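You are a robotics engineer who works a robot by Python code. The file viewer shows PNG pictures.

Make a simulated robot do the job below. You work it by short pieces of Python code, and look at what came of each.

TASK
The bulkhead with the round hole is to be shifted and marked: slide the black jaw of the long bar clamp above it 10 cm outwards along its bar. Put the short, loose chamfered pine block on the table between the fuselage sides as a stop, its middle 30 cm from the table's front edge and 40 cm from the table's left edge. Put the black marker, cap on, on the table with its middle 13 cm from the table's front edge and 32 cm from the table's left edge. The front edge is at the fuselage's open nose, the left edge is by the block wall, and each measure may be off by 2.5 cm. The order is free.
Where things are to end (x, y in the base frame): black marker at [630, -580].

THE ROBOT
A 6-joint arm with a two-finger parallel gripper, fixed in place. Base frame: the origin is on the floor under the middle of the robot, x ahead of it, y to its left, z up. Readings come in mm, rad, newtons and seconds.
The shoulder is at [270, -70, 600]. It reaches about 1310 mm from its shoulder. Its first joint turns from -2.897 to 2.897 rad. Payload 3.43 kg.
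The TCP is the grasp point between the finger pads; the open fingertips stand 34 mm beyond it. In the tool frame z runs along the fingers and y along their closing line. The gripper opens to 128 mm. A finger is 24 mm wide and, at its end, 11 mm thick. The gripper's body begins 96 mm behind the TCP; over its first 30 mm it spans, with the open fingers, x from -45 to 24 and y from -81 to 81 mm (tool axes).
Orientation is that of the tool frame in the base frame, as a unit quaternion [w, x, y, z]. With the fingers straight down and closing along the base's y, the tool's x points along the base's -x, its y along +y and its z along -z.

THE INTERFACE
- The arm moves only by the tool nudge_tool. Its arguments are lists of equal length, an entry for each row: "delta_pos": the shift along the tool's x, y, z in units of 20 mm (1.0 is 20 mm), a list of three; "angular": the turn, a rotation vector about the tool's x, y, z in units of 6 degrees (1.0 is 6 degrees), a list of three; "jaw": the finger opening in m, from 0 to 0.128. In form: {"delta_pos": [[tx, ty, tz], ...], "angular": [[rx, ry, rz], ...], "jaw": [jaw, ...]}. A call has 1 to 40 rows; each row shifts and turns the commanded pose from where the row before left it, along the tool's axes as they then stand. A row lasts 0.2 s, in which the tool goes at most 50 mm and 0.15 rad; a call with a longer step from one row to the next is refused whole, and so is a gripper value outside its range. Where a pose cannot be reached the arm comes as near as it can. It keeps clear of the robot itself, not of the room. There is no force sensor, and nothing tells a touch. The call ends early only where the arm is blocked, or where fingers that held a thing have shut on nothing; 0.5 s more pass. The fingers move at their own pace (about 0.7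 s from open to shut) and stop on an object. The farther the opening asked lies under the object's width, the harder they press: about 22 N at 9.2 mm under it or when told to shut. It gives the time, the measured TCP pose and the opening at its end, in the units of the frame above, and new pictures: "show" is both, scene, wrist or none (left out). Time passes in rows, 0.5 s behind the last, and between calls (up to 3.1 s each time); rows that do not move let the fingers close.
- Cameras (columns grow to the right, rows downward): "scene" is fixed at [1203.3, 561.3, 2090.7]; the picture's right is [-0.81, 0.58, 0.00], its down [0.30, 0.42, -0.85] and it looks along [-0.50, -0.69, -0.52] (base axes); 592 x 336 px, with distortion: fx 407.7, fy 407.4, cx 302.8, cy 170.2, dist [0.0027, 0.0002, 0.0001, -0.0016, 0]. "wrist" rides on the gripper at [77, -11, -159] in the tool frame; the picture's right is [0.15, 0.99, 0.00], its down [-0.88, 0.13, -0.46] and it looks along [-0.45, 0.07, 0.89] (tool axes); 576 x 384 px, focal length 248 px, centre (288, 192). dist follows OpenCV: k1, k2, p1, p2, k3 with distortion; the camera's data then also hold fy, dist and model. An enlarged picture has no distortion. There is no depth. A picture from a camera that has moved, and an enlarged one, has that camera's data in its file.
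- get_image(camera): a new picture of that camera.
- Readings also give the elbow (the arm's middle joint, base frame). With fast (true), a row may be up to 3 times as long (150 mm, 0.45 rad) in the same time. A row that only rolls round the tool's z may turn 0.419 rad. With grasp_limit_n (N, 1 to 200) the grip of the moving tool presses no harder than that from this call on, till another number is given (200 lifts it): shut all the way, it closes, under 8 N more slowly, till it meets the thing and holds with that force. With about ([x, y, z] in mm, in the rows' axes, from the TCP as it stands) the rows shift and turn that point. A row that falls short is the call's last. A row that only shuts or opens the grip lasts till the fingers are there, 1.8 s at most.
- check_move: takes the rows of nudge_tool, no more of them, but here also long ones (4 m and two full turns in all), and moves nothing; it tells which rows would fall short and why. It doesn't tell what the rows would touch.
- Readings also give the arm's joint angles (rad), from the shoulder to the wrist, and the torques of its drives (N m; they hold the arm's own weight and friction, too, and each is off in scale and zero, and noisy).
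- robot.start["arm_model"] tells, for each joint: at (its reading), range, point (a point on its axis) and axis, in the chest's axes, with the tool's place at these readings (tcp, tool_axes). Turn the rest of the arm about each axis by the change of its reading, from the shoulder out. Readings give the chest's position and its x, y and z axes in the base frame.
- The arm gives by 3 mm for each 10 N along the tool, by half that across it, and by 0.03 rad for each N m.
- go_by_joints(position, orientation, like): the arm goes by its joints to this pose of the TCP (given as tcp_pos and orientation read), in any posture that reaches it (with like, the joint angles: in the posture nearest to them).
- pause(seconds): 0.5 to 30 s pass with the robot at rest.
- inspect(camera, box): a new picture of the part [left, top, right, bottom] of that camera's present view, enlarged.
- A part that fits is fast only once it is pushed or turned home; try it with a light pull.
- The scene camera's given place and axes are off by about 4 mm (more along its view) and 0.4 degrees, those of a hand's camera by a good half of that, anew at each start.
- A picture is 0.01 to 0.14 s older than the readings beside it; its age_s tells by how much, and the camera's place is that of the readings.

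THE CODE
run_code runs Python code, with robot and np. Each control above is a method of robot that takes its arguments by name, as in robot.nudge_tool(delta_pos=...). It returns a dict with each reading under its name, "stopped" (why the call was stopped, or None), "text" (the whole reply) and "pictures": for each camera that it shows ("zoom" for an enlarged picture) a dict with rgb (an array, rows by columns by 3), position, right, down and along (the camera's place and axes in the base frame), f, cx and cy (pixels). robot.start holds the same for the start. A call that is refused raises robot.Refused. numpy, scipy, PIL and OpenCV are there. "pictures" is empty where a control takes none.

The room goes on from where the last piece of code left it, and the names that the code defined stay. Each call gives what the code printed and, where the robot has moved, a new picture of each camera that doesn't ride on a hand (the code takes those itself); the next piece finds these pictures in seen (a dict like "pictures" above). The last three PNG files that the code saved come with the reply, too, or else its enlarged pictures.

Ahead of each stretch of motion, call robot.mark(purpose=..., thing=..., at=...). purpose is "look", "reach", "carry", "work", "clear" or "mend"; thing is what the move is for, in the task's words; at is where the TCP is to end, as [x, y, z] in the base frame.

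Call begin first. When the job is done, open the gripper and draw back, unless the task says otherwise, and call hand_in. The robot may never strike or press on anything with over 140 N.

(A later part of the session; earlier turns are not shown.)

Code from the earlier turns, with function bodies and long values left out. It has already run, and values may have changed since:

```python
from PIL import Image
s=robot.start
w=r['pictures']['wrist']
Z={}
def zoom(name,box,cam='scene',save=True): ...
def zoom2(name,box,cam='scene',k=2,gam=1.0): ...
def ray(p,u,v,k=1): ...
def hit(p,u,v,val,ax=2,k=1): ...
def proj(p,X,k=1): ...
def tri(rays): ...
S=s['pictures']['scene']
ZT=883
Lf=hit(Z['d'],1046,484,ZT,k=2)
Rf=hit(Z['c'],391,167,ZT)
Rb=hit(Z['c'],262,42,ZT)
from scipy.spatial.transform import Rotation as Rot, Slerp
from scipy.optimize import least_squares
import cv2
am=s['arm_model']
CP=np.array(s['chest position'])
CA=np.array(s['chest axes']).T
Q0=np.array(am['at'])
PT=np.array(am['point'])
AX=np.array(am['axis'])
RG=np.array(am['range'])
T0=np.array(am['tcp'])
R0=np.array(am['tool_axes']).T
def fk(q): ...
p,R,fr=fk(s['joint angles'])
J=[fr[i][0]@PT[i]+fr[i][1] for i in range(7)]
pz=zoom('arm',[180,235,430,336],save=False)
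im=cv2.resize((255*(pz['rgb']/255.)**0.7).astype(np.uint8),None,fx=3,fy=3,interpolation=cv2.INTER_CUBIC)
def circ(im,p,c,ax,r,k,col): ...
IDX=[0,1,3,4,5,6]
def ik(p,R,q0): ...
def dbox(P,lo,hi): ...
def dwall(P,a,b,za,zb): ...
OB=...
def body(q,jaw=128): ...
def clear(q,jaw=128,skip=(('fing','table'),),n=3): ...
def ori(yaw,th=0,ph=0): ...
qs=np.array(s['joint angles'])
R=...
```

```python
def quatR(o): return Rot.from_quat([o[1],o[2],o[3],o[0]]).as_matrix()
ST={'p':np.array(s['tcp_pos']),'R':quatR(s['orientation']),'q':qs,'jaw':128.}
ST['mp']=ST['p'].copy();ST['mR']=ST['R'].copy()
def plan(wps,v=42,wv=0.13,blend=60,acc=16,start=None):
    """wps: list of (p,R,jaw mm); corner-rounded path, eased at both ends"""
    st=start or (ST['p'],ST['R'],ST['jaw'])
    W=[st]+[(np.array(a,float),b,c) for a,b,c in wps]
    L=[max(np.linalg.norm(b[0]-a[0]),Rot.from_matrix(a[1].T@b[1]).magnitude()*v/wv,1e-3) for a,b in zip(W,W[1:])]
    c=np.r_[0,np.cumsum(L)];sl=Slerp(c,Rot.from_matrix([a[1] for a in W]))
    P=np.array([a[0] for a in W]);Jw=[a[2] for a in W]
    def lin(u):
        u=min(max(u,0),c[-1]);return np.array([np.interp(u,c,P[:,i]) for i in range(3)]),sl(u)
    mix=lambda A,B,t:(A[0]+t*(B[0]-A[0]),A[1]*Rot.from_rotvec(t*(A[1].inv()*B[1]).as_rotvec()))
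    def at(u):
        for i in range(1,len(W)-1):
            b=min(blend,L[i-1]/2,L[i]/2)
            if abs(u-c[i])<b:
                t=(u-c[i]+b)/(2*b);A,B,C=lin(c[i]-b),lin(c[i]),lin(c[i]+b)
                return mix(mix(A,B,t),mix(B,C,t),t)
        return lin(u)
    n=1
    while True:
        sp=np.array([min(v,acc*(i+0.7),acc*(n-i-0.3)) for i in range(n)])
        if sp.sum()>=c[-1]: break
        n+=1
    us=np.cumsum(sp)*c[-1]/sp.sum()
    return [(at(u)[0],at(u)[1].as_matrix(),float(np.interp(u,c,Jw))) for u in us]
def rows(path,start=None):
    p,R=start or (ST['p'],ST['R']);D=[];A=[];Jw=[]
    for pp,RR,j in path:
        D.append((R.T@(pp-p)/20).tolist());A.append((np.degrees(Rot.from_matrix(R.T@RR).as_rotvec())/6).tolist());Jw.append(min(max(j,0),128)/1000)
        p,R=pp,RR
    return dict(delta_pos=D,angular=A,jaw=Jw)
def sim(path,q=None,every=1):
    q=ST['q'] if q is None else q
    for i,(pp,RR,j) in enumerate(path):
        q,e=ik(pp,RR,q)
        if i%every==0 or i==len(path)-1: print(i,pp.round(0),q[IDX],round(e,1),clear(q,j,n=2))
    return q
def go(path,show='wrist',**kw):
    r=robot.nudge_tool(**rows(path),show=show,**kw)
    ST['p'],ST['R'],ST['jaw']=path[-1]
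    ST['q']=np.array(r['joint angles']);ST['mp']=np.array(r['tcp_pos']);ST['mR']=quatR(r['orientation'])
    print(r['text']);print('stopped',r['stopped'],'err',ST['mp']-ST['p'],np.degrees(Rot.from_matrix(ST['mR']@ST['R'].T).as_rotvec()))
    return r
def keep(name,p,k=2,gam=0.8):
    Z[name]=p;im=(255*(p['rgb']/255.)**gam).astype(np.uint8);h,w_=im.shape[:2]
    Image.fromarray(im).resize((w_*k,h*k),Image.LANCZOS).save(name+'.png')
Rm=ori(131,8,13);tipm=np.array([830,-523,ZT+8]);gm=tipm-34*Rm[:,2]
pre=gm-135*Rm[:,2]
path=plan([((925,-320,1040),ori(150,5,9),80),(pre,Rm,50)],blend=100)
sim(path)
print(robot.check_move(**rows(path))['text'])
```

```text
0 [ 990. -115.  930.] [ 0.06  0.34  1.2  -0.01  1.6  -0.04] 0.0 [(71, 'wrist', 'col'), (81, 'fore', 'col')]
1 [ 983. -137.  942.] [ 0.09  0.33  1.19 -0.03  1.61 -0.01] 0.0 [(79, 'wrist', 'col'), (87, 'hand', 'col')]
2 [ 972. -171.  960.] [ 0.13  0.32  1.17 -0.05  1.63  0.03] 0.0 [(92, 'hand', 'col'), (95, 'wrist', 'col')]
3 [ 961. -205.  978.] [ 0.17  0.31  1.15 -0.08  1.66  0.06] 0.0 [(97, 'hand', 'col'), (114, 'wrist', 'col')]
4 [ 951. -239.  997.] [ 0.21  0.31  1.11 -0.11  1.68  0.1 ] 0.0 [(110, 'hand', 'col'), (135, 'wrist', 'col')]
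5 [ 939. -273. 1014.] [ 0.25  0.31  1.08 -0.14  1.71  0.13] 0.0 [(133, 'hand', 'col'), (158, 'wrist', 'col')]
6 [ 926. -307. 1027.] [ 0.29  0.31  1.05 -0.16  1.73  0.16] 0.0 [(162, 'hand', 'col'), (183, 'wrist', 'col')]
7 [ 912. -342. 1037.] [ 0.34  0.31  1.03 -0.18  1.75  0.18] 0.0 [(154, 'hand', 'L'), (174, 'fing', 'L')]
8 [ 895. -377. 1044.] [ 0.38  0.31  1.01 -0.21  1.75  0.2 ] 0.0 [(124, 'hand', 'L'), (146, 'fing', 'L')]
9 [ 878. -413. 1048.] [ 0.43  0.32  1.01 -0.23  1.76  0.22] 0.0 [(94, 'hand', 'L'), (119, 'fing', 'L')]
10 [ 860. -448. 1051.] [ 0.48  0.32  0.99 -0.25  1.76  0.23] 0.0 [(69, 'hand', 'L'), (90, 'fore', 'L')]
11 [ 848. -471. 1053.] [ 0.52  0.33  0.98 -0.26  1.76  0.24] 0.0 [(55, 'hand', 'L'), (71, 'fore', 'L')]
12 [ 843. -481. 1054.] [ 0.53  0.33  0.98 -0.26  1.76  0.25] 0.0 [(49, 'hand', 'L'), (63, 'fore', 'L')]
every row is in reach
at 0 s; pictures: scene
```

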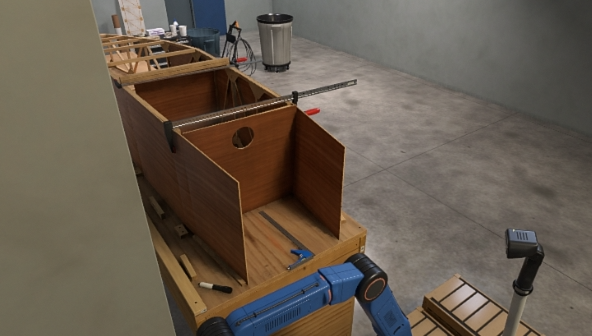

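```python
Z['w0']=w
robot.mark(purpose='reach',thing='black marker',at=gm.round(0).tolist())
r=go(path)
keep('w1',r['pictures']['wrist'])
POSE={'w0':(np.array(s['tcp_pos']),quatR(s['orientation'])),'w1':(ST['mp'],ST['mR'])}
zoom2('s1',[110,130,310,270],gam=0.7)
```

```text
clock: 3.9
tcp_pos: [840.3, -476.3, 1056.7]
orientation: [0.018, 0.403, 0.906, -0.13]
opening: 51.2
joint angles: [0.527, 0.319, 0.0, 0.979, -0.262, 1.77, 0.248]
joint torques: [2.45, -34.43, -1.0, -15.41, -0.17, 0.28, 0.26]
elbow: [460.6, -180.6, 1129.8]
joints allow a turn about the tool's z of: [2.618, -3.142]
chest position: [270.3, -0.2, 597.5]
chest axes: [[1.0, 0.0, -0.0018], [0.0, 1.0, 0.0017], [0.0018, -0.0017, 1.0]]
stopped None err [-2.68  4.25  2.63] [ 0.08 -0.24  0.15]
s1 (335, 592, 3) {'position': array([1203.3,  561.3, 2090.7]), 'right': array([-0.81,  0.58,  0.  ]), 'down': array([ 0.3 ,  0.42, -0.85]), 'along': array([-0.5 , -0.69, -0.52]), 'f': 973.6, 'cx': 516.8, 'cy': 96.1, 'age_s': 0.034}
at 4 s; pictures: scene, w1.png, s1.png
```

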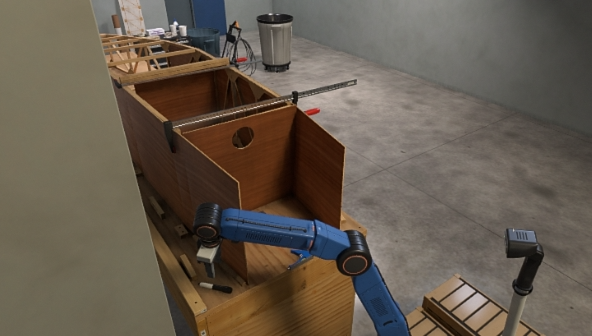

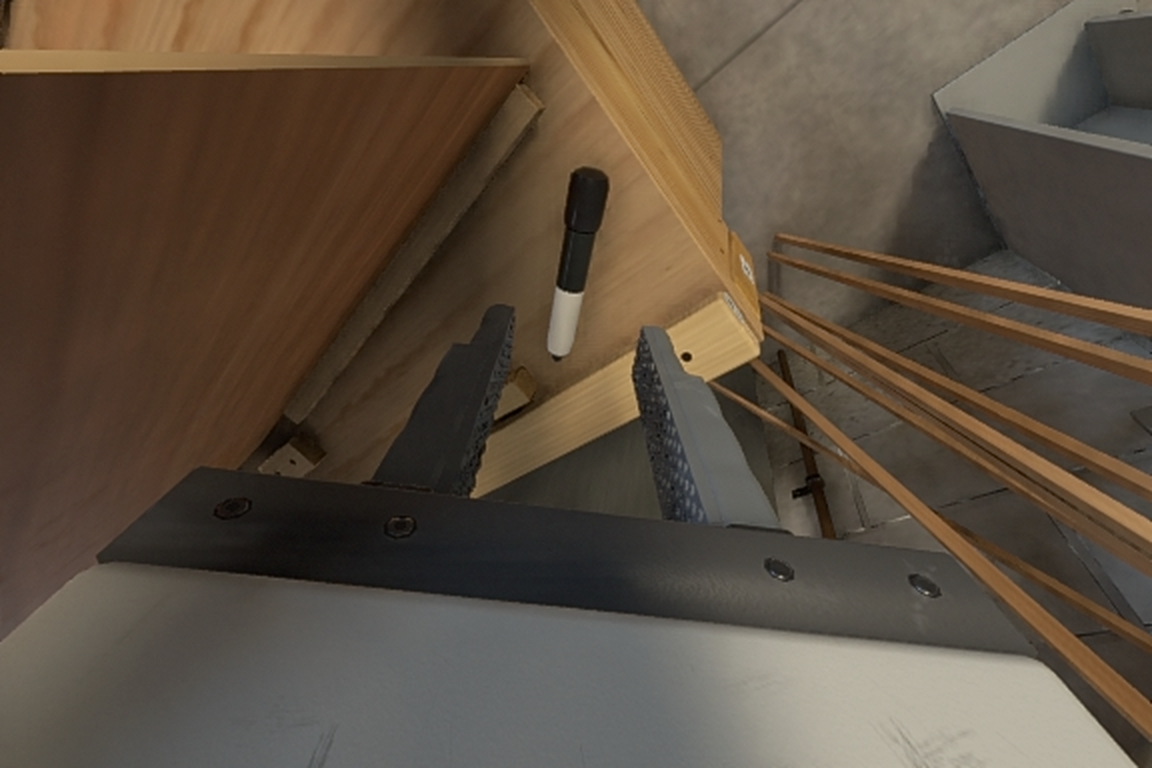

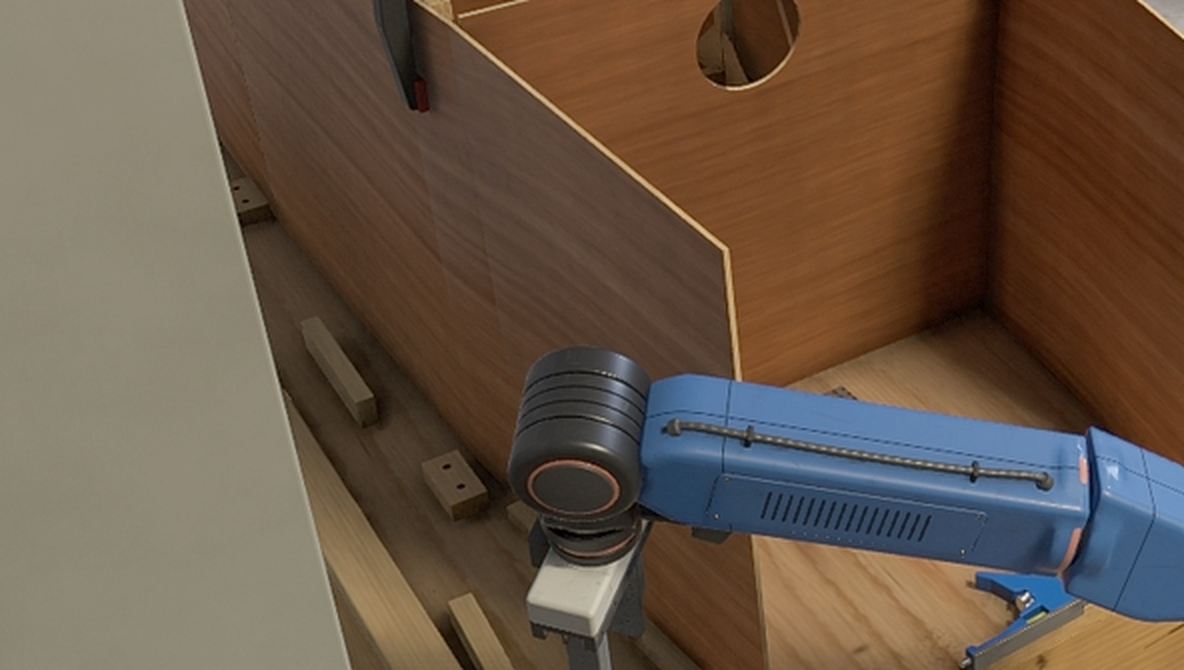

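```python
print('fk',fk(ST['q'])[0],'cmd',ST['p'],'meas',ST['mp'])
r2=robot.get_image(camera='wrist');print(r2['text']);print({a:b for a,b in r2['pictures']['wrist'].items() if a!='rgb'}, Z['w1']['position'])
zoom2('w1a',[225,70,405,190],cam='wrist',gam=0.7)
zoom2('w1b',[210,10,306,74],cam='wrist',gam=0.7)
zoom2('w1c',[220,140,355,230],cam='wrist',gam=0.6)
```

```text
fk [ 838.61 -474.29 1061.02] cmd [ 842.98 -480.55 1054.07] meas [ 840.3 -476.3 1056.7]
taken
{'position': array([ 793.1, -388.9, 1202.4]), 'right': array([ 0.63,  0.74, -0.24]), 'down': array([ 0.72, -0.44,  0.53]), 'along': array([ 0.29, -0.51, -0.81]), 'f': 247.5, 'cx': 288.0, 'cy': 192.0, 'age_s': 0.032} [ 793.1 -388.9 1202.4]
w1a (384, 576, 3) {'position': array([ 793.1, -388.9, 1202.4]), 'right': array([ 0.63,  0.74, -0.24]), 'down': array([ 0.72, -0.44,  0.53]), 'along': array([ 0.29, -0.51, -0.81]), 'f': 792.1, 'cx': 201.6, 'cy': 390.4, 'age_s': 0.032}
w1b (384, 576, 3) {'position': array([ 793.1, -388.9, 1202.4]), 'right': array([ 0.63,  0.74, -0.24]), 'down': array([ 0.72, -0.44,  0.53]), 'along': array([ 0.29, -0.51, -0.81]), 'f': 1485.2, 'cx': 468.0, 'cy': 1092.0, 'age_s': 0.032}
w1c (384, 576, 3) {'position': array([ 793.1, -388.9, 1202.4]), 'right': array([ 0.63,  0.74, -0.24]), 'down': array([ 0.72, -0.44,  0.53]), 'along': array([ 0.29, -0.51, -0.81]), 'f': 1056.2, 'cx': 290.1, 'cy': 221.9, 'age_s': 0.032}
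at 4 s; pictures: w1a.png, w1b.png, w1c.png
```

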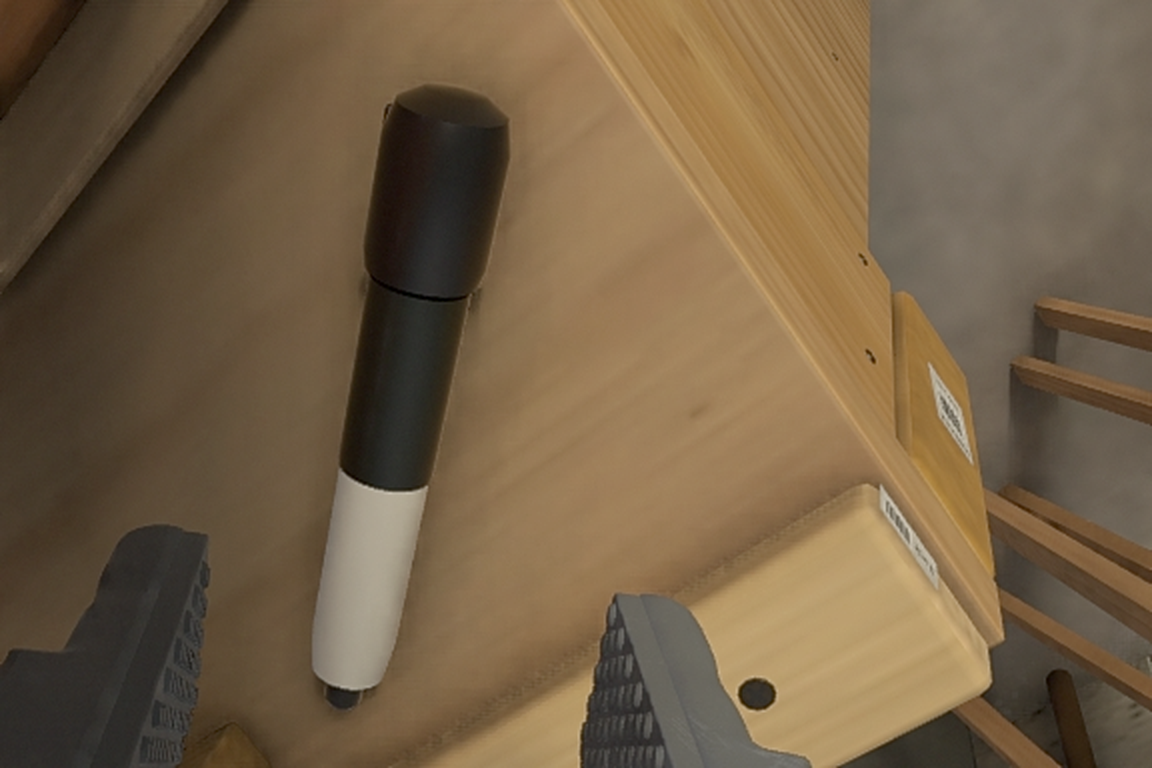

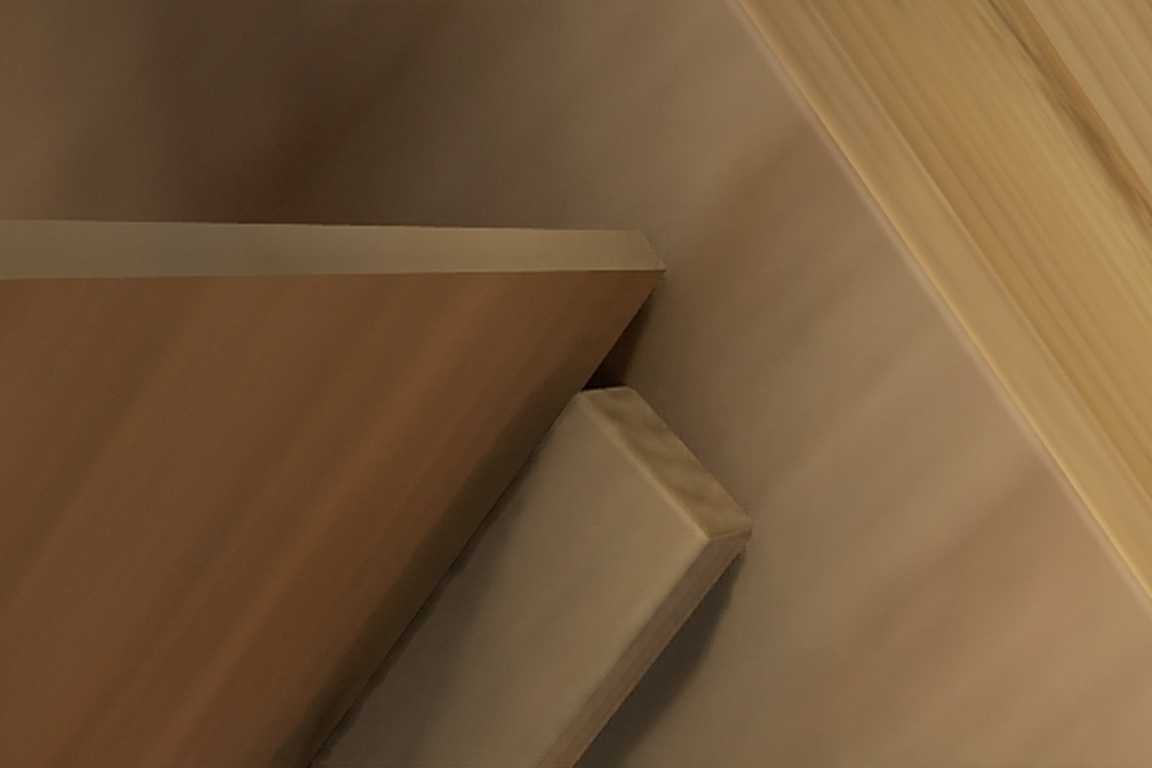

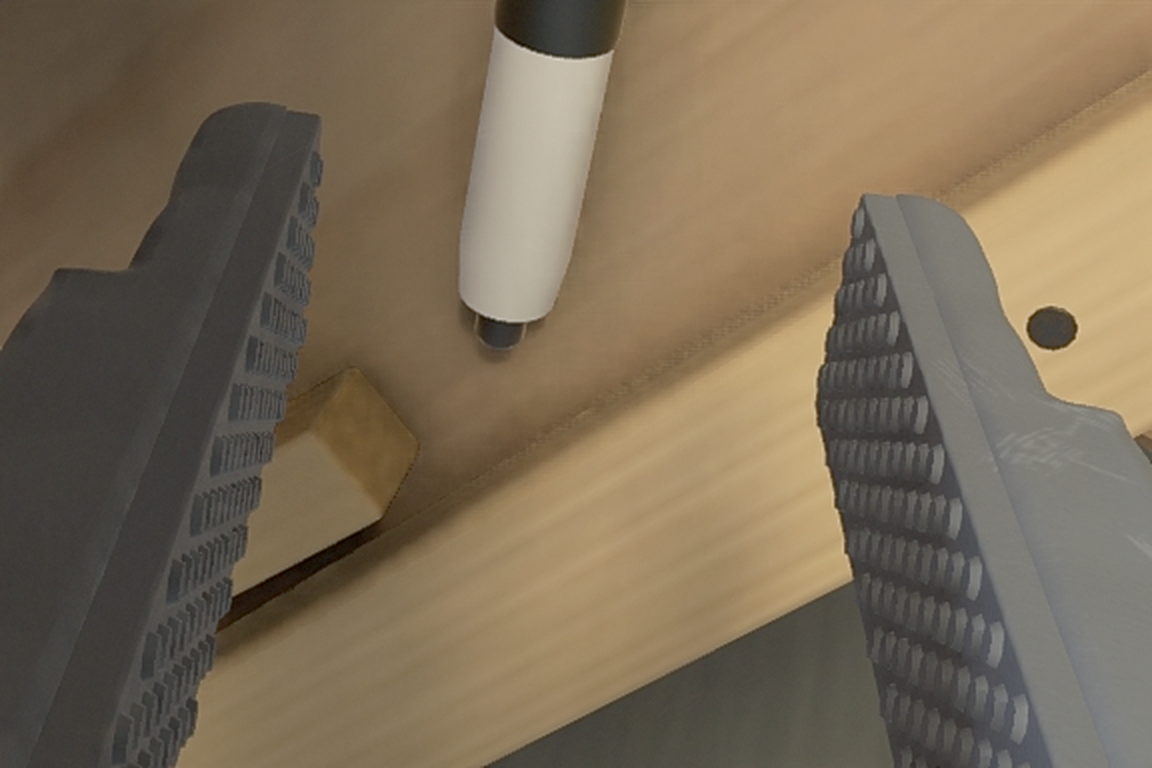

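```python
for n in ('w0','w1'):
    p,R=POSE[n];print(n,'cam in tool',R.T@(Z[n]['position']-p),(R.T@Z[n]['along']).round(4).tolist())
OBS={'screw':[('f',424,327),('w1a',757,694)],'knot':[('f',623,328),('w1a',697,410)],
'strip_to':[('d',969,467),('w1b',708,540)],'strip_bo':[('d',972,500),('w1b',752,528)],'strip_bi':[('d',1015,475),('w1b',630,387)],'strip_ti':[('d',1013,443),('w1b',580,393)],
'panel':[('d',1041,484),('w1b',665,270)],
'blk_to':[('d',373,378),('w1c',383,516)],'blk_ti':[('d',433,357),('w1c',312,430)],'blk_bo':[('d',381,433),('w1c',420,445)],'blk_bi':[('d',440,410),('w1c',355,366)]}
for k_,v_ in OBS.items():
    X,e=tri([ray(Z[n],u,v,2) for n,u,v in v_]);print(k_,X,np.round(e,1))
for z in (880,885,890):
    print(z,'edge',hit(Z['w1a'],562,0,z,k=2),hit(Z['w1a'],990,645,z,k=2),hit(Z['w1b'],732,0,z,k=2))
    print('  marker',[hit(Z['w1a'],*uv,z+12,k=2) for uv in [(450,95),(420,280),(384,478),(343,705),(341,468),(430,486),(364,245),(490,268)]])
# fingertips in the tool frame
p,R=POSE['w1']
for uv in [(320,116),(864,195),(285,106),(205,122),(975,232),(170,200),(1000,310),(130,270),(1045,395),(57,269),(1118,412)]:
    o,d=ray(Z['w1c'],*uv,2);o=R.T@(o-p);d=R.T@d
    print(uv,'z34',o+d*(34-o[2])/d[2],'x9',o+d*(9-o[0])/d[0],'x12',o+d*(12-o[0])/d[0])
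```

```text
w0 cam in tool [  77.62   -8.74 -159.1 ] [-0.4514, 0.0658, 0.8898]
w1 cam in tool [  75.22  -10.79 -159.12] [-0.4506, 0.0656, 0.8903]
screw [ 922.95 -495.13  902.15] [0.4 0.4]
knot [ 868.61 -474.95  883.8 ] [0.8 0.8]
strip_to [ 746.1  -477.15  899.62] [2.4 2.4]
strip_bo [ 746.01 -477.58  884.03] [2.3 2.3]
strip_bi [ 729.07 -479.56  882.88] [2.3 2.3]
strip_ti [ 728.92 -479.4   897.58] [2.5 2.5]
panel [ 724.59 -470.06  884.05] [2.3 2.3]
blk_to [ 888.68 -611.65  912.98] [0.8 0.8]
blk_ti [ 868.59 -611.04  911.43] [0.3 0.3]
blk_bo [ 889.1  -613.87  886.39] [0.5 0.5]
blk_bi [ 869.25 -612.43  886.44] [0.1 0.1]
880 edge [ 791.28 -452.29  880.  ] [ 949.   -455.34  880.  ] [ 715.03 -452.56  880.  ]
  marker [array([ 790.99, -476.07,  892.  ]), array([ 813.78, -502.65,  892.  ]), array([ 841.36, -536.11,  892.  ]), array([ 878.92, -581.57,  892.  ]), array([ 834.15, -542.55,  892.  ]), array([ 848.55, -528.88,  892.  ]), array([ 801.7 , -507.46,  892.  ]), array([ 820.39, -489.76,  892.  ])]
885 edge [ 791.31 -451.31  885.  ] [ 946.58 -454.31  885.  ] [ 716.24 -451.58  885.  ]
  marker [array([ 791.02, -474.67,  897.  ]), array([ 813.44, -500.82,  897.  ]), array([ 840.59, -533.74,  897.  ]), array([ 877.54, -578.46,  897.  ]), array([ 833.49, -540.08,  897.  ]), array([ 847.66, -526.63,  897.  ]), array([ 801.56, -505.55,  897.  ]), array([ 819.95, -488.13,  897.  ])]
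890 edge [ 791.34 -450.33  890.  ] [ 944.17 -453.28  890.  ] [ 717.45 -450.59  890.  ]
  marker [array([ 791.06, -473.26,  902.  ]), array([ 813.11, -498.99,  902.  ]), array([ 839.81, -531.37,  902.  ]), array([ 876.15, -575.36,  902.  ]), array([ 832.83, -537.6 ,  902.  ]), array([ 846.77, -524.37,  902.  ]), array([ 801.42, -503.64,  902.  ]), array([ 819.51, -486.51,  902.  ])]
(320, 116) z34 [  8.52 -26.24  34.  ] x9 [  9.   -26.13  32.61] x12 [ 12.   -25.44  23.92]
(864, 195) z34 [ 8.35 26.59 34.  ] x9 [ 9.   26.23 32.13] x12 [12.   24.55 23.46]
(285, 106) z34 [  9.02 -29.62  34.  ] x9 [  9.   -29.63  34.04] x12 [ 12.   -28.77  25.29]
(205, 122) z34 [  6.31 -37.03  34.  ] x9 [  9.   -36.01  26.46] x12 [ 12.   -34.86  18.05]
(975, 232) z34 [ 6.2 38.1 34. ] x9 [ 9.   36.11 26.17] x12 [12.   33.99 17.77]
(170, 200) z34 [ -2.08 -39.86  34.  ] x9 [  9.   -35.69   6.32] x12 [ 12.   -34.57  -1.18]
(1000, 310) z34 [-1.52 42.47 34.  ] x9 [ 9.   35.17  7.52] x12 [12.   33.08 -0.03]
(130, 270) z34 [-10.   -43.33  34.  ] x9 [  9.   -36.07  -9.05] x12 [ 12.   -34.93 -15.85]
(1045, 395) z34 [-10.   49.2  34. ] x9 [ 9.   35.82 -9.06] x12 [ 12.    33.71 -15.86]
(57, 269) z34 [-10.95 -50.45  34.  ] x9 [  9.   -41.27 -10.71] x12 [ 12.   -39.89 -17.44]
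(1118, 412) z34 [-10.78  57.02  34.  ] x9 [  9.    41.43 -10.41] x12 [ 12.    39.06 -17.15]
at 4 s; pictures: none, as the robot has not moved
```

```python
ZT=884.5
OB['L']=lambda P:np.minimum(dwall(P,(722,-470),(767,-883),1364,1385),dwall(P,(767,-883),(790,-1400),1385,1385))
CAMT=np.array([77,-11,-159.])
def campose(pic):
    Ct=POSE['w0'][1].T@np.c_[w['right'],w['down'],w['along']]
    R=Rot.from_matrix(np.c_[pic['right'],pic['down'],pic['along']]@np.linalg.inv(Ct)).as_matrix()
    return pic['position']-R@CAMT,R
def rebase(pic):
    pc,Rc=campose(pic);print('cam-derived tcp',pc,'reading',ST['mp'],'cmd',ST['p'])
    ST['p']=(pc+ST['mp'])/2
rebase(Z['w1'])
Rm=ori(129.8,3,12.5)
mc=np.array([831.5,-522.7,ZT+11.5])
gm=mc-(34-4.5)*Rm[:,2]
path=plan([(gm-35*Rm[:,2],Rm,30)],v=36)
sim(path);print(gm,clear(ik(gm,Rm,ST['q'])[0],30,skip=()))
r=go(path)
keep('w2',r['pictures']['wrist']);POSE['w2']=(ST['mp'],ST['mR']);print(campose(Z['w2'])[0],ST['p'])
zoom2('w2a',[220,70,430,210],cam='wrist',gam=0.7)
zoom2('s2',[160,225,300,304],gam=0.7)
```

```text
cam-derived tcp [ 841.52 -477.35 1056.93] reading [ 840.3 -476.3 1056.7] cmd [ 842.98 -480.55 1054.07]
0 [ 841. -480. 1047.] [ 0.53  0.33  1.   -0.26  1.76  0.25] 0.0 [(46, 'hand', 'L'), (63, 'fore', 'L')]
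1 [ 841. -489. 1023.] [ 0.55  0.33  1.04 -0.25  1.73  0.26] 0.0 [(46, 'hand', 'L'), (55, 'fore', 'L')]
2 [ 840. -499.  992.] [ 0.56  0.34  1.09 -0.24  1.69  0.26] 0.0 [(45, 'fore', 'L'), (46, 'hand', 'L')]
3 [ 840. -508.  969.] [ 0.58  0.35  1.13 -0.23  1.67  0.27] 0.0 [(37, 'fore', 'L'), (46, 'hand', 'L')]
4 [ 840. -511.  959.] [ 0.58  0.35  1.14 -0.22  1.66  0.27] 0.0 [(34, 'fore', 'L'), (46, 'hand', 'L')]
[ 835.41 -517.43  924.76] [(1, 'fing', 'table'), (28, 'fore', 'L'), (41, 'hand', 'L')]
clock: 5.8
tcp_pos: [840.5, -512.5, 958.9]
orientation: [-0.022, 0.418, 0.902, -0.11]
opening: 29.4
joint angles: [0.581, 0.346, 0.0, 1.145, -0.225, 1.658, 0.271]
joint torques: [1.44, -37.83, -1.93, -15.99, -0.37, 0.31, -0.02]
elbow: [469.3, -199.2, 1122.2]
joints allow a turn about the tool's z of: [2.618, -3.142]
chest position: [270.9, -1.8, 598.2]
chest axes: [[1.0, -0.0001, -0.0018], [0.0001, 1.0, 0.0019], [0.0018, -0.0019, 1.0]]
stopped None err [ 0.45 -1.32  0.02] [-0.06 -0.03  0.15]
[ 840.03 -509.71  957.31] [ 840.05 -511.18  958.88]
w2a (384, 576, 3) {'position': array([ 802.8, -429.8, 1110.8]), 'right': array([ 0.65,  0.73, -0.22]), 'down': array([ 0.73, -0.51,  0.46]), 'along': array([ 0.22, -0.46, -0.86]), 'f': 679.0, 'cx': 186.5, 'cy': 334.6, 'age_s': 0.029}
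s2 (335, 592, 3) {'position': array([1203.3,  561.3, 2090.7]), 'right': array([-0.81,  0.58,  0.  ]), 'down': array([ 0.3 ,  0.42, -0.85]), 'along': array([-0.5 , -0.69, -0.52]), 'f': 1723.7, 'cx': 602.9, 'cy': -231.5, 'age_s': 0.03}
at 6 s; pictures: scene, w2.png, w2a.png, s2.png
```

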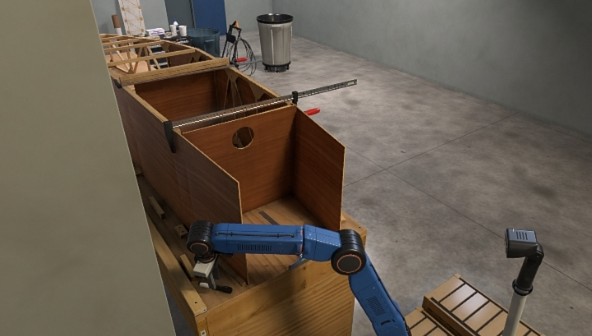

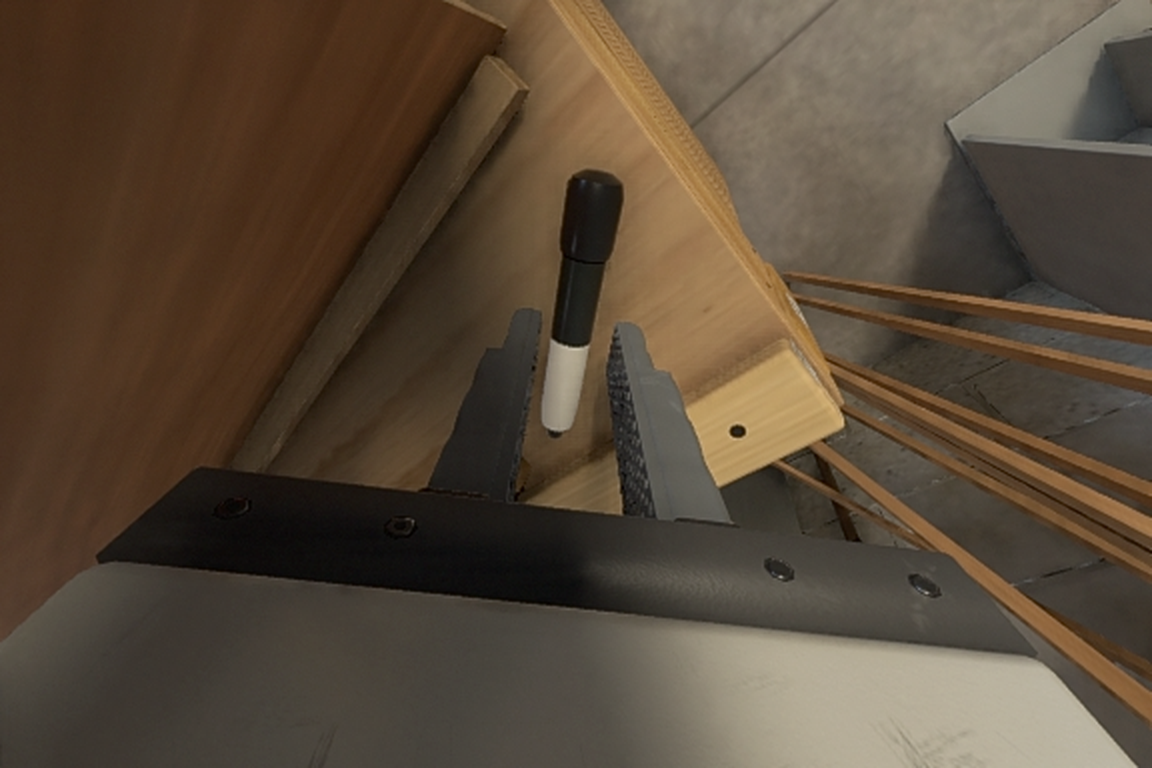

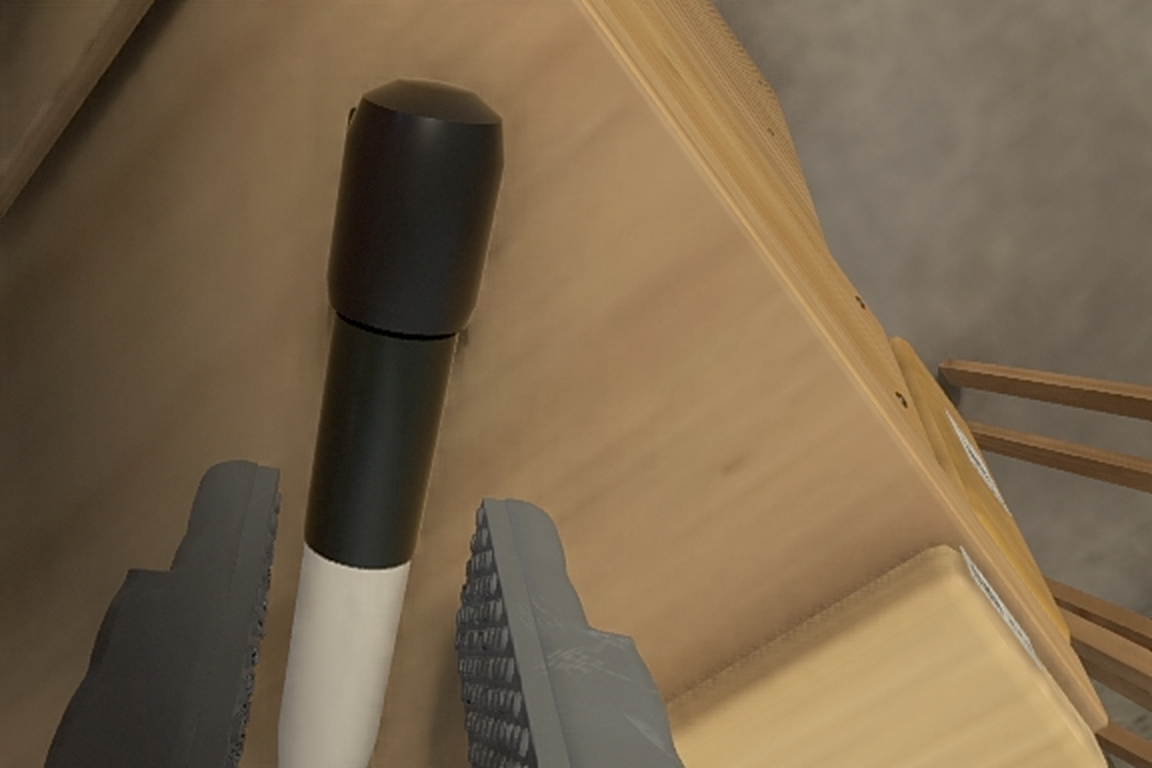

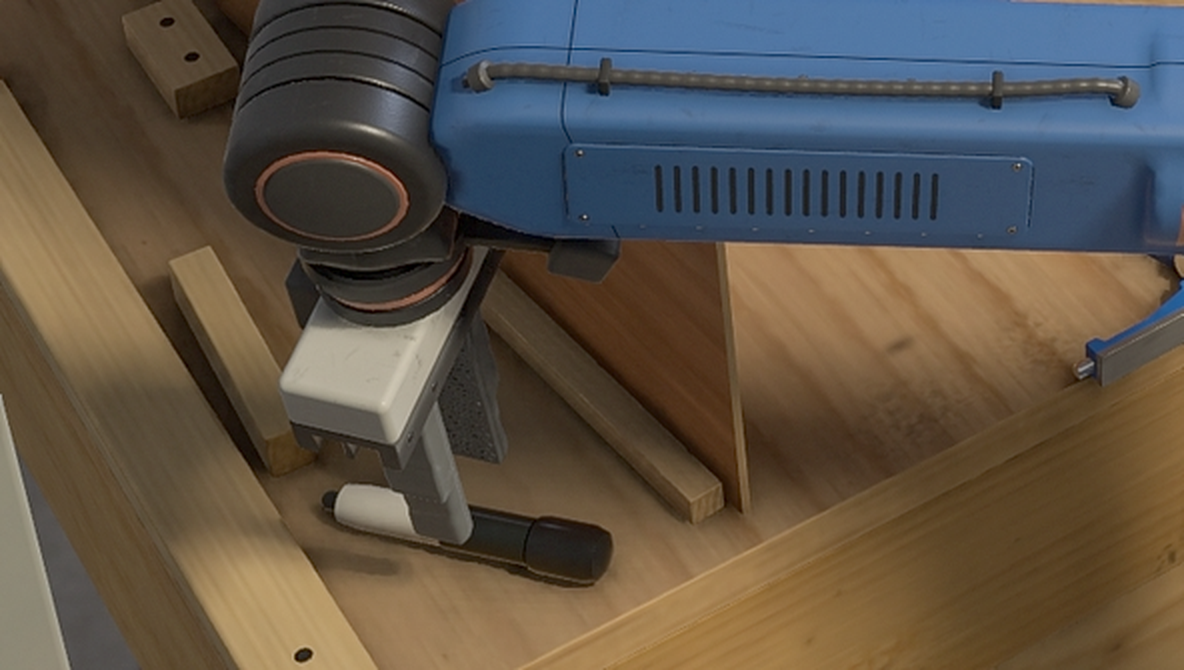

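```python
print('screw',tri([ray(Z['w1a'],757,694,2),ray(Z['w2'],737.5,431,2)]))
print('knot',tri([ray(Z['w1a'],697,410,2),ray(Z['w2a'],734,463,2)]))
print('strip_bo',tri([ray(Z['w1b'],752,528,2),ray(Z['w2'],529,89,2)]))
print('panel',tri([ray(Z['w1b'],665,270,2),ray(Z['w2'],507,30,2)]))
pc,Rc=campose(Z['w2'])
for z in (882,884.5,887):
    a=hit(Z['w1a'],697,410,z,k=2)-hit(Z['w1b'],665,270,z,k=2);b=hit(Z['w2a'],734,463,z,k=2)-hit(Z['w2'],507,30,z,k=2)
    print(z,np.linalg.norm(a),np.linalg.norm(b))
    P=[Rc.T@(hit(Z['w2a'],*uv,z+11.5,k=2)-pc) for uv in [(304,543),(411,561),(334,320),(456,340)]]
    print('   ',(P[0]+P[1])/2,(P[2]+P[3])/2,P[1]-P[0])
# finger tip in the scene picture, and table height by the scene camera relative to it
for L in ([9,15,34],[9,24,32],[-9,24,32],[9,-15,34],[-9,-15,34]):
    print(L,proj(Z['s2'],ST['p']+ST['R']@np.array(L),2))
```

```text
screw (array([ 925.05, -496.23,  896.54]), [1.2369765265843733, 1.236976526584563])
knot (array([ 864.98, -471.04,  898.38]), [0.8897454149958457, 0.8897454149957837])
strip_bo (array([ 750.55, -473.82,  898.75]), [0.5648861808864438, 0.5648861808867478])
panel (array([ 728.5 , -468.58,  890.14]), [0.620217119583936, 0.6202171195838133])
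882 143.3199632092142 142.81977875699417
    [-14.38  -0.64  66.34] [26.12 -0.12 64.12] [ 1.09 19.18 -4.32]
884.5 142.20167385833076 141.25924795763893
    [-13.33  -0.76  63.75] [26.7  -0.24 61.55] [ 1.08 18.96 -4.27]
887 141.0833845074473 139.69871715828367
    [-12.28  -0.88  61.16] [27.29 -0.37 58.99] [ 1.07 18.74 -4.22]
[9, 15, 34] [466.13 527.75]
[9, 24, 32] [457.42 543.33]
[-9, 24, 32] [419.4  534.41]
[9, -15, 34] [492.34 469.1 ]
[-9, -15, 34] [454.95 460.49]
at 6 s; pictures: none, as the robot has not moved
```

```python
g=ST['p']+Rm@np.array([0,-0.5,35])
path=plan([(g,Rm,30)],v=20,acc=10)
path+= [(g,Rm,30),(g,Rm,0),(g,Rm,0)]
r=go(path)
keep('w3',r['pictures']['wrist']);POSE['w3']=(ST['mp'],ST['mR']);print(campose(Z['w3'])[0],ST['p'])
zoom2('s3',[170,250,270,306],gam=0.7)
GM=(ST['p'].copy(),ST['R'].copy())
```

```text
clock: 8.6
tcp_pos: [834.3, -518.6, 924.6]
orientation: [-0.023, 0.418, 0.901, -0.109]
opening: 19.9
joint angles: [0.593, 0.335, 0.0, 1.229, -0.223, 1.585, 0.274]
joint torques: [-0.13, -36.11, -2.49, -14.26, 0.04, 0.42, 0.14]
elbow: [460.6, -199.9, 1123.5]
joints allow a turn about the tool's z of: [2.618, -3.142]
chest position: [270.9, -1.9, 598.2]
chest axes: [[1.0, 0.0, -0.0018], [0.0, 1.0, 0.0019], [0.0018, -0.0019, 1.0]]
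stopped None err [-0.74 -0.86 -0.27] [0.08 0.03 0.09]
[ 834.4  -517.35  924.79] [ 835.04 -517.74  924.87]
s3 (335, 592, 3) {'position': array([1203.3,  561.3, 2090.7]), 'right': array([-0.81,  0.58,  0.  ]), 'down': array([ 0.3 ,  0.42, -0.85]), 'along': array([-0.5 , -0.69, -0.52]), 'f': 2419.1, 'cx': 786.0, 'cy': -472.3, 'age_s': 0.035}
at 9 s; pictures: scene, w3.png, s3.png
```

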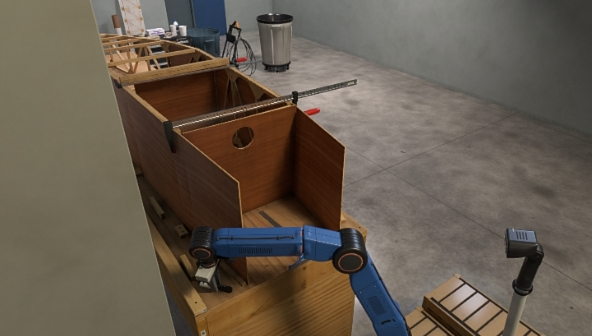

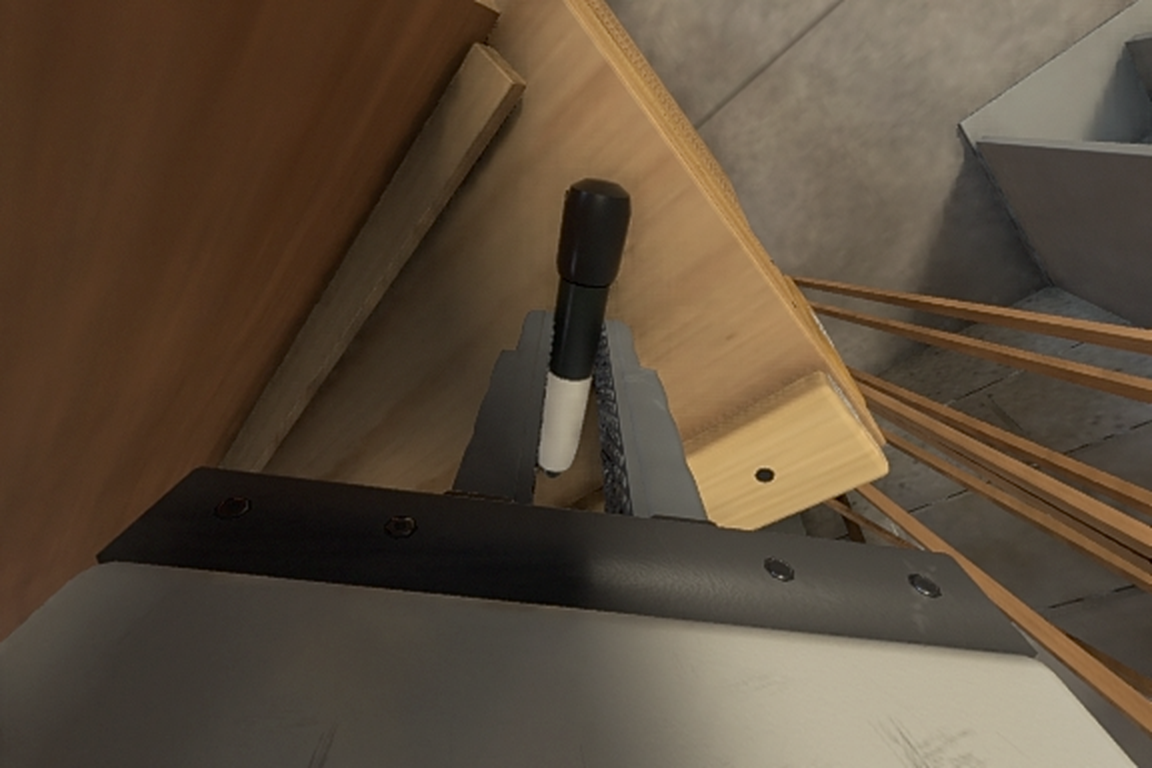

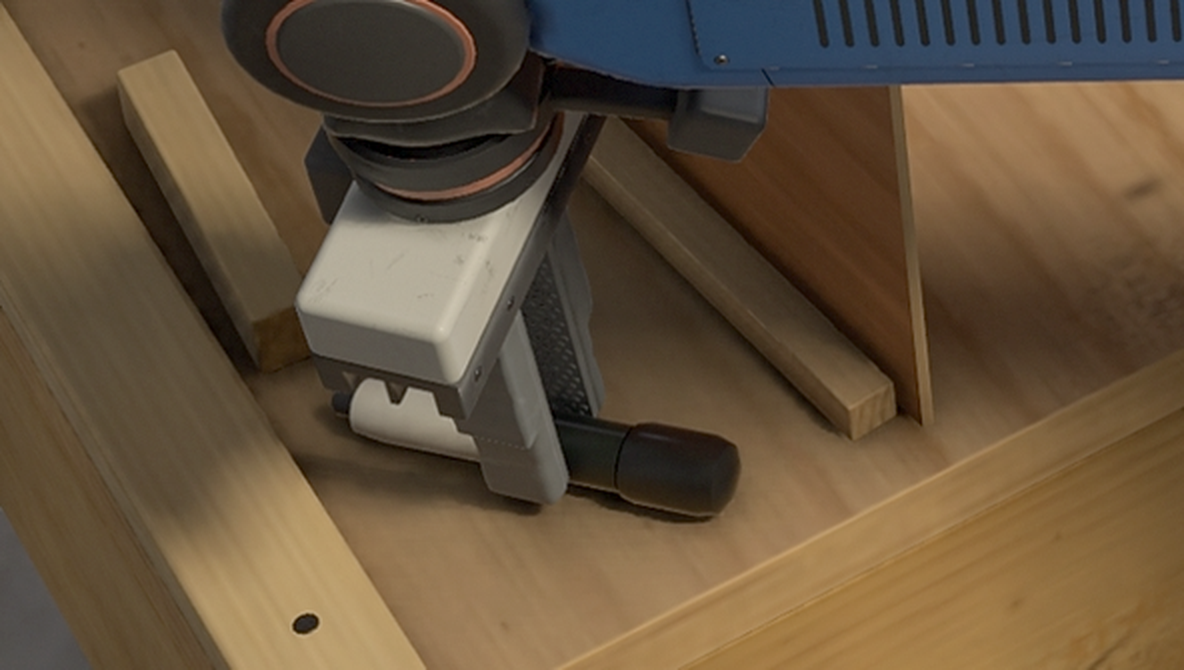

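```python
mid_t=GM[1].T@(np.array([834.3,-526.6,ZT+11.5])-GM[0]);print(mid_t)
for yaw in (130,145,155,165,175):
    for ph in (0,6,12.5):
        R=ori(yaw,3,ph);p=np.array([630,-580,ZT+11.5])-R@mid_t;q,e=ik(p,R,ST['q']);print(yaw,ph,q[IDX],clear(q,34))
Rp=ori(160,3,6);pp=np.array([629,-580.5,ZT+11.5+0.8])-Rp@mid_t
up=np.array([0,0,1.])
path=plan([(ST['p']+[4,8,55],Rm,0),((800,-335,1000),ori(138,3,10),0),((630,-345,1000),ori(152,3,7),0),((615,-470,990),Rp,0),(pp+45*up,Rp,0)],blend=80)
sim(path)
for a,b,c in path:
    M=a+(mid_t+np.linspace(-70,70,8)[:,None]*np.array([1,0,0]))@b.T
    print(round(OB['L'](M).min()-13),end=' ')
```

```text
[-4.78  0.16 29.83]
130 0 [ 0.96  0.13  1.51  0.    1.46 -0.09] [(16, 'hand', 'L'), (52, 'wrist', 'L'), (61, 'neck', 'L')]
130 6 [ 0.91  0.12  1.51 -0.1   1.45 -0.03] [(1, 'hand', 'L'), (28, 'wrist', 'L'), (38, 'fore', 'L')]
130 12.5 [ 0.86  0.12  1.52 -0.22  1.45  0.03] [(1, 'hand', 'L'), (2, 'wrist', 'L'), (12, 'fore', 'L')]
145 0 [ 0.97  0.13  1.5   0.02  1.46 -0.36] [(23, 'hand', 'L'), (56, 'wrist', 'L'), (64, 'neck', 'L')]
145 6 [ 0.92  0.11  1.53 -0.08  1.42 -0.3 ] [(12, 'hand', 'L'), (37, 'wrist', 'L'), (47, 'fore', 'L')]
145 12.5 [ 0.87  0.1   1.56 -0.2   1.38 -0.24] [(-1, 'hand', 'L'), (16, 'wrist', 'L'), (26, 'fore', 'L')]
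155 0 [ 0.97  0.13  1.5   0.03  1.47 -0.54] [(31, 'hand', 'L'), (58, 'wrist', 'L'), (66, 'neck', 'L')]
155 6 [ 0.93  0.11  1.54 -0.07  1.41 -0.49] [(23, 'hand', 'L'), (43, 'wrist', 'L'), (53, 'fore', 'L')]
155 12.5 [ 0.88  0.08  1.58 -0.18  1.35 -0.42] [(13, 'hand', 'L'), (27, 'wrist', 'L'), (37, 'fore', 'L')]
165 0 [ 0.98  0.13  1.5   0.03  1.47 -0.72] [(41, 'hand', 'L'), (60, 'wrist', 'L'), (67, 'neck', 'L')]
165 6 [ 0.94  0.1   1.54 -0.05  1.39 -0.67] [(36, 'hand', 'L'), (49, 'wrist', 'L'), (59, 'fore', 'L')]
165 12.5 [ 0.9   0.07  1.59 -0.15  1.31 -0.61] [(30, 'hand', 'L'), (38, 'wrist', 'L'), (48, 'fore', 'L')]
175 0 [ 0.98  0.14  1.49  0.04  1.48 -0.9 ] [(53, 'hand', 'L'), (60, 'wrist', 'L'), (67, 'neck', 'L')]
175 6 [ 0.95  0.1   1.54 -0.03  1.39 -0.86] [(50, 'hand', 'L'), (55, 'wrist', 'L'), (64, 'neck', 'L')]
175 12.5 [ 0.91  0.06  1.6  -0.11  1.29 -0.81] [(48, 'hand', 'L'), (49, 'wrist', 'L'), (59, 'fore', 'L')]
0 [ 836. -516.  936.] [ 0.59  0.35  1.2  -0.22  1.61  0.27] 0.0 [(29, 'fore', 'L'), (41, 'hand', 'L')]
1 [ 837. -512.  961.] [ 0.58  0.35  1.14 -0.22  1.66  0.27] 0.0 [(33, 'fore', 'L'), (43, 'hand', 'L')]
2 [ 834. -488.  982.] [ 0.56  0.32  1.13 -0.22  1.69  0.27] 0.0 [(42, 'hand', 'L'), (47, 'fore', 'L')]
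3 [ 826. -449.  987.] [ 0.52  0.27  1.21 -0.21  1.68  0.28] 0.0 [(38, 'hand', 'L'), (70, 'fore', 'L')]
4 [ 817. -410.  991.] [ 0.48  0.21  1.27 -0.2   1.67  0.29] 0.0 [(46, 'hand', 'L'), (89, 'neck', 'L')]
5 [ 804. -377.  995.] [ 0.45  0.16  1.33 -0.19  1.66  0.29] 0.0 [(60, 'hand', 'L'), (101, 'neck', 'L')]
6 [ 782. -354.  998.] [ 0.43  0.1   1.4  -0.18  1.64  0.27] 0.0 [(63, 'hand', 'L'), (107, 'neck', 'L')]
7 [ 753. -342. 1000.] [ 0.44  0.04  1.46 -0.17  1.62  0.22] 0.0 [(56, 'hand', 'L'), (107, 'neck', 'L')]
8 [ 716. -340. 1000.] [ 0.47 -0.03  1.53 -0.15  1.6   0.13] 0.0 [(52, 'hand', 'L'), (103, 'neck', 'L')]
9 [ 677. -343. 1000.] [ 0.52 -0.09  1.6  -0.14  1.59  0.02] 0.0 [(65, 'hand', 'L'), (104, 'neck', 'L')]
10 [ 647. -357.  999.] [ 0.59 -0.12  1.63 -0.12  1.57 -0.09] 0.0 [(78, 'hand', 'L'), (101, 'wrist', 'L')]
11 [ 629. -383.  997.] [ 0.66 -0.13  1.64 -0.1   1.55 -0.22] 0.0 [(81, 'hand', 'L'), (89, 'wrist', 'L')]
12 [ 621. -420.  994.] [ 0.74 -0.1   1.62 -0.09  1.54 -0.34] 0.0 [(68, 'wrist', 'L'), (71, 'hand', 'L')]
13 [ 618. -460.  990.] [ 0.81 -0.05  1.58 -0.08  1.52 -0.44] 0.0 [(52, 'wrist', 'L'), (59, 'hand', 'L')]
14 [ 618. -500.  984.] [ 0.86 -0.    1.54 -0.07  1.51 -0.51] 0.0 [(45, 'wrist', 'L'), (46, 'hand', 'L')]
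15 [ 621. -539.  978.] [ 0.9   0.05  1.49 -0.06  1.5  -0.55] 0.0 [(31, 'hand', 'L'), (46, 'wrist', 'L')]
16 [ 623. -565.  973.] [ 0.93  0.09  1.45 -0.06  1.5  -0.58] 0.0 [(31, 'hand', 'L'), (47, 'wrist', 'L')]
17 [ 624. -576.  971.] [ 0.94  0.11  1.44 -0.06  1.49 -0.59] 0.0 [(31, 'hand', 'L'), (47, 'wrist', 'L')]
52 54 55 69 89 104 108 101 84 70 59 43 22 21 24 26 26 27
at 9 s; pictures: none, as the robot has not moved
```

```python
Rp=ori(162,3,6);pp=np.array([629,-580.5,ZT+11.5+0.8])-Rp@mid_t
path=plan([(ST['p']+[6,8,55],Rm,0),((810,-325,995),ori(138,3,10),0),((610,-330,995),ori(152,3,7),0),((598,-470,985),Rp,0),(pp+35*up,Rp,0)],blend=100)
sim(path,every=2)
robot.mark(purpose='carry',thing='black marker',at=pp.round(0).tolist())
r=go(path)
keep('w4',r['pictures']['wrist']);POSE['w4']=(ST['mp'],ST['mR']);print(campose(Z['w4'])[0],ST['p'])
zoom2('s4',[200,170,400,283],gam=0.7)
```

```text
0 [ 836. -516.  936.] [ 0.59  0.35  1.2  -0.22  1.61  0.27] 0.0 [(29, 'fore', 'L'), (42, 'hand', 'L')]
2 [ 837. -487.  982.] [ 0.56  0.33  1.13 -0.22  1.69  0.27] 0.0 [(45, 'hand', 'L'), (49, 'fore', 'L')]
4 [ 823. -406.  988.] [ 0.47  0.22  1.27 -0.2   1.67  0.3 ] 0.0 [(54, 'hand', 'L'), (97, 'neck', 'L')]
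6 [ 790. -348.  993.] [ 0.42  0.11  1.4  -0.18  1.64  0.29] 0.0 [(72, 'hand', 'L'), (116, 'neck', 'L')]
8 [ 726. -327.  995.] [ 0.44 -0.02  1.54 -0.16  1.6   0.18] 0.0 [(64, 'hand', 'L'), (116, 'neck', 'L')]
10 [ 648. -334.  995.] [ 0.54 -0.14  1.66 -0.13  1.57 -0.02] 0.0 [(91, 'hand', 'L'), (122, 'neck', 'L')]
12 [ 607. -380.  991.] [ 0.69 -0.16  1.68 -0.1   1.54 -0.27] 0.0 [(100, 'hand', 'L'), (105, 'wrist', 'L')]
14 [ 602. -461.  984.] [ 0.83 -0.07  1.61 -0.07  1.51 -0.5 ] 0.0 [(68, 'wrist', 'L'), (75, 'hand', 'L')]
16 [ 615. -540.  969.] [ 0.91  0.05  1.52 -0.06  1.48 -0.6 ] 0.0 [(39, 'hand', 'L'), (53, 'wrist', 'L')]
18 [ 624. -576.  961.] [ 0.94  0.11  1.46 -0.05  1.47 -0.62] 0.0 [(33, 'hand', 'L'), (48, 'wrist', 'L')]
clock: 12.8
tcp_pos: [623.8, -576.2, 958.3]
orientation: [0.017, 0.156, 0.986, -0.055]
opening: 19.9
joint angles: [0.939, 0.101, 0.0, 1.466, -0.054, 1.471, -0.623]
joint torques: [0.94, -25.04, -2.39, -14.81, 0.13, 0.18, 0.33]
elbow: [330.4, -151.1, 1166.5]
joints allow a turn about the tool's z of: [3.491, -2.269]
chest position: [270.6, -1.8, 598.3]
chest axes: [[1.0, -0.0001, -0.0014], [0.0001, 1.0, 0.0018], [0.0014, -0.0018, 1.0]]
stopped None err [-0.08 -0.44 -2.89] [ 0.1   0.05 -0.14]
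[ 624.5  -575.04  957.6 ] [ 623.88 -575.76  961.19]
s4 (335, 592, 3) {'position': array([1203.3,  561.3, 2090.7]), 'right': array([-0.81,  0.58,  0.  ]), 'down': array([ 0.3 ,  0.42, -0.85]), 'along': array([-0.5 , -0.69, -0.52]), 'f': 1206.4, 'cx': 303.8, 'cy': 0.4, 'age_s': 0.025}
at 13 s; pictures: scene, w4.png, s4.png
```

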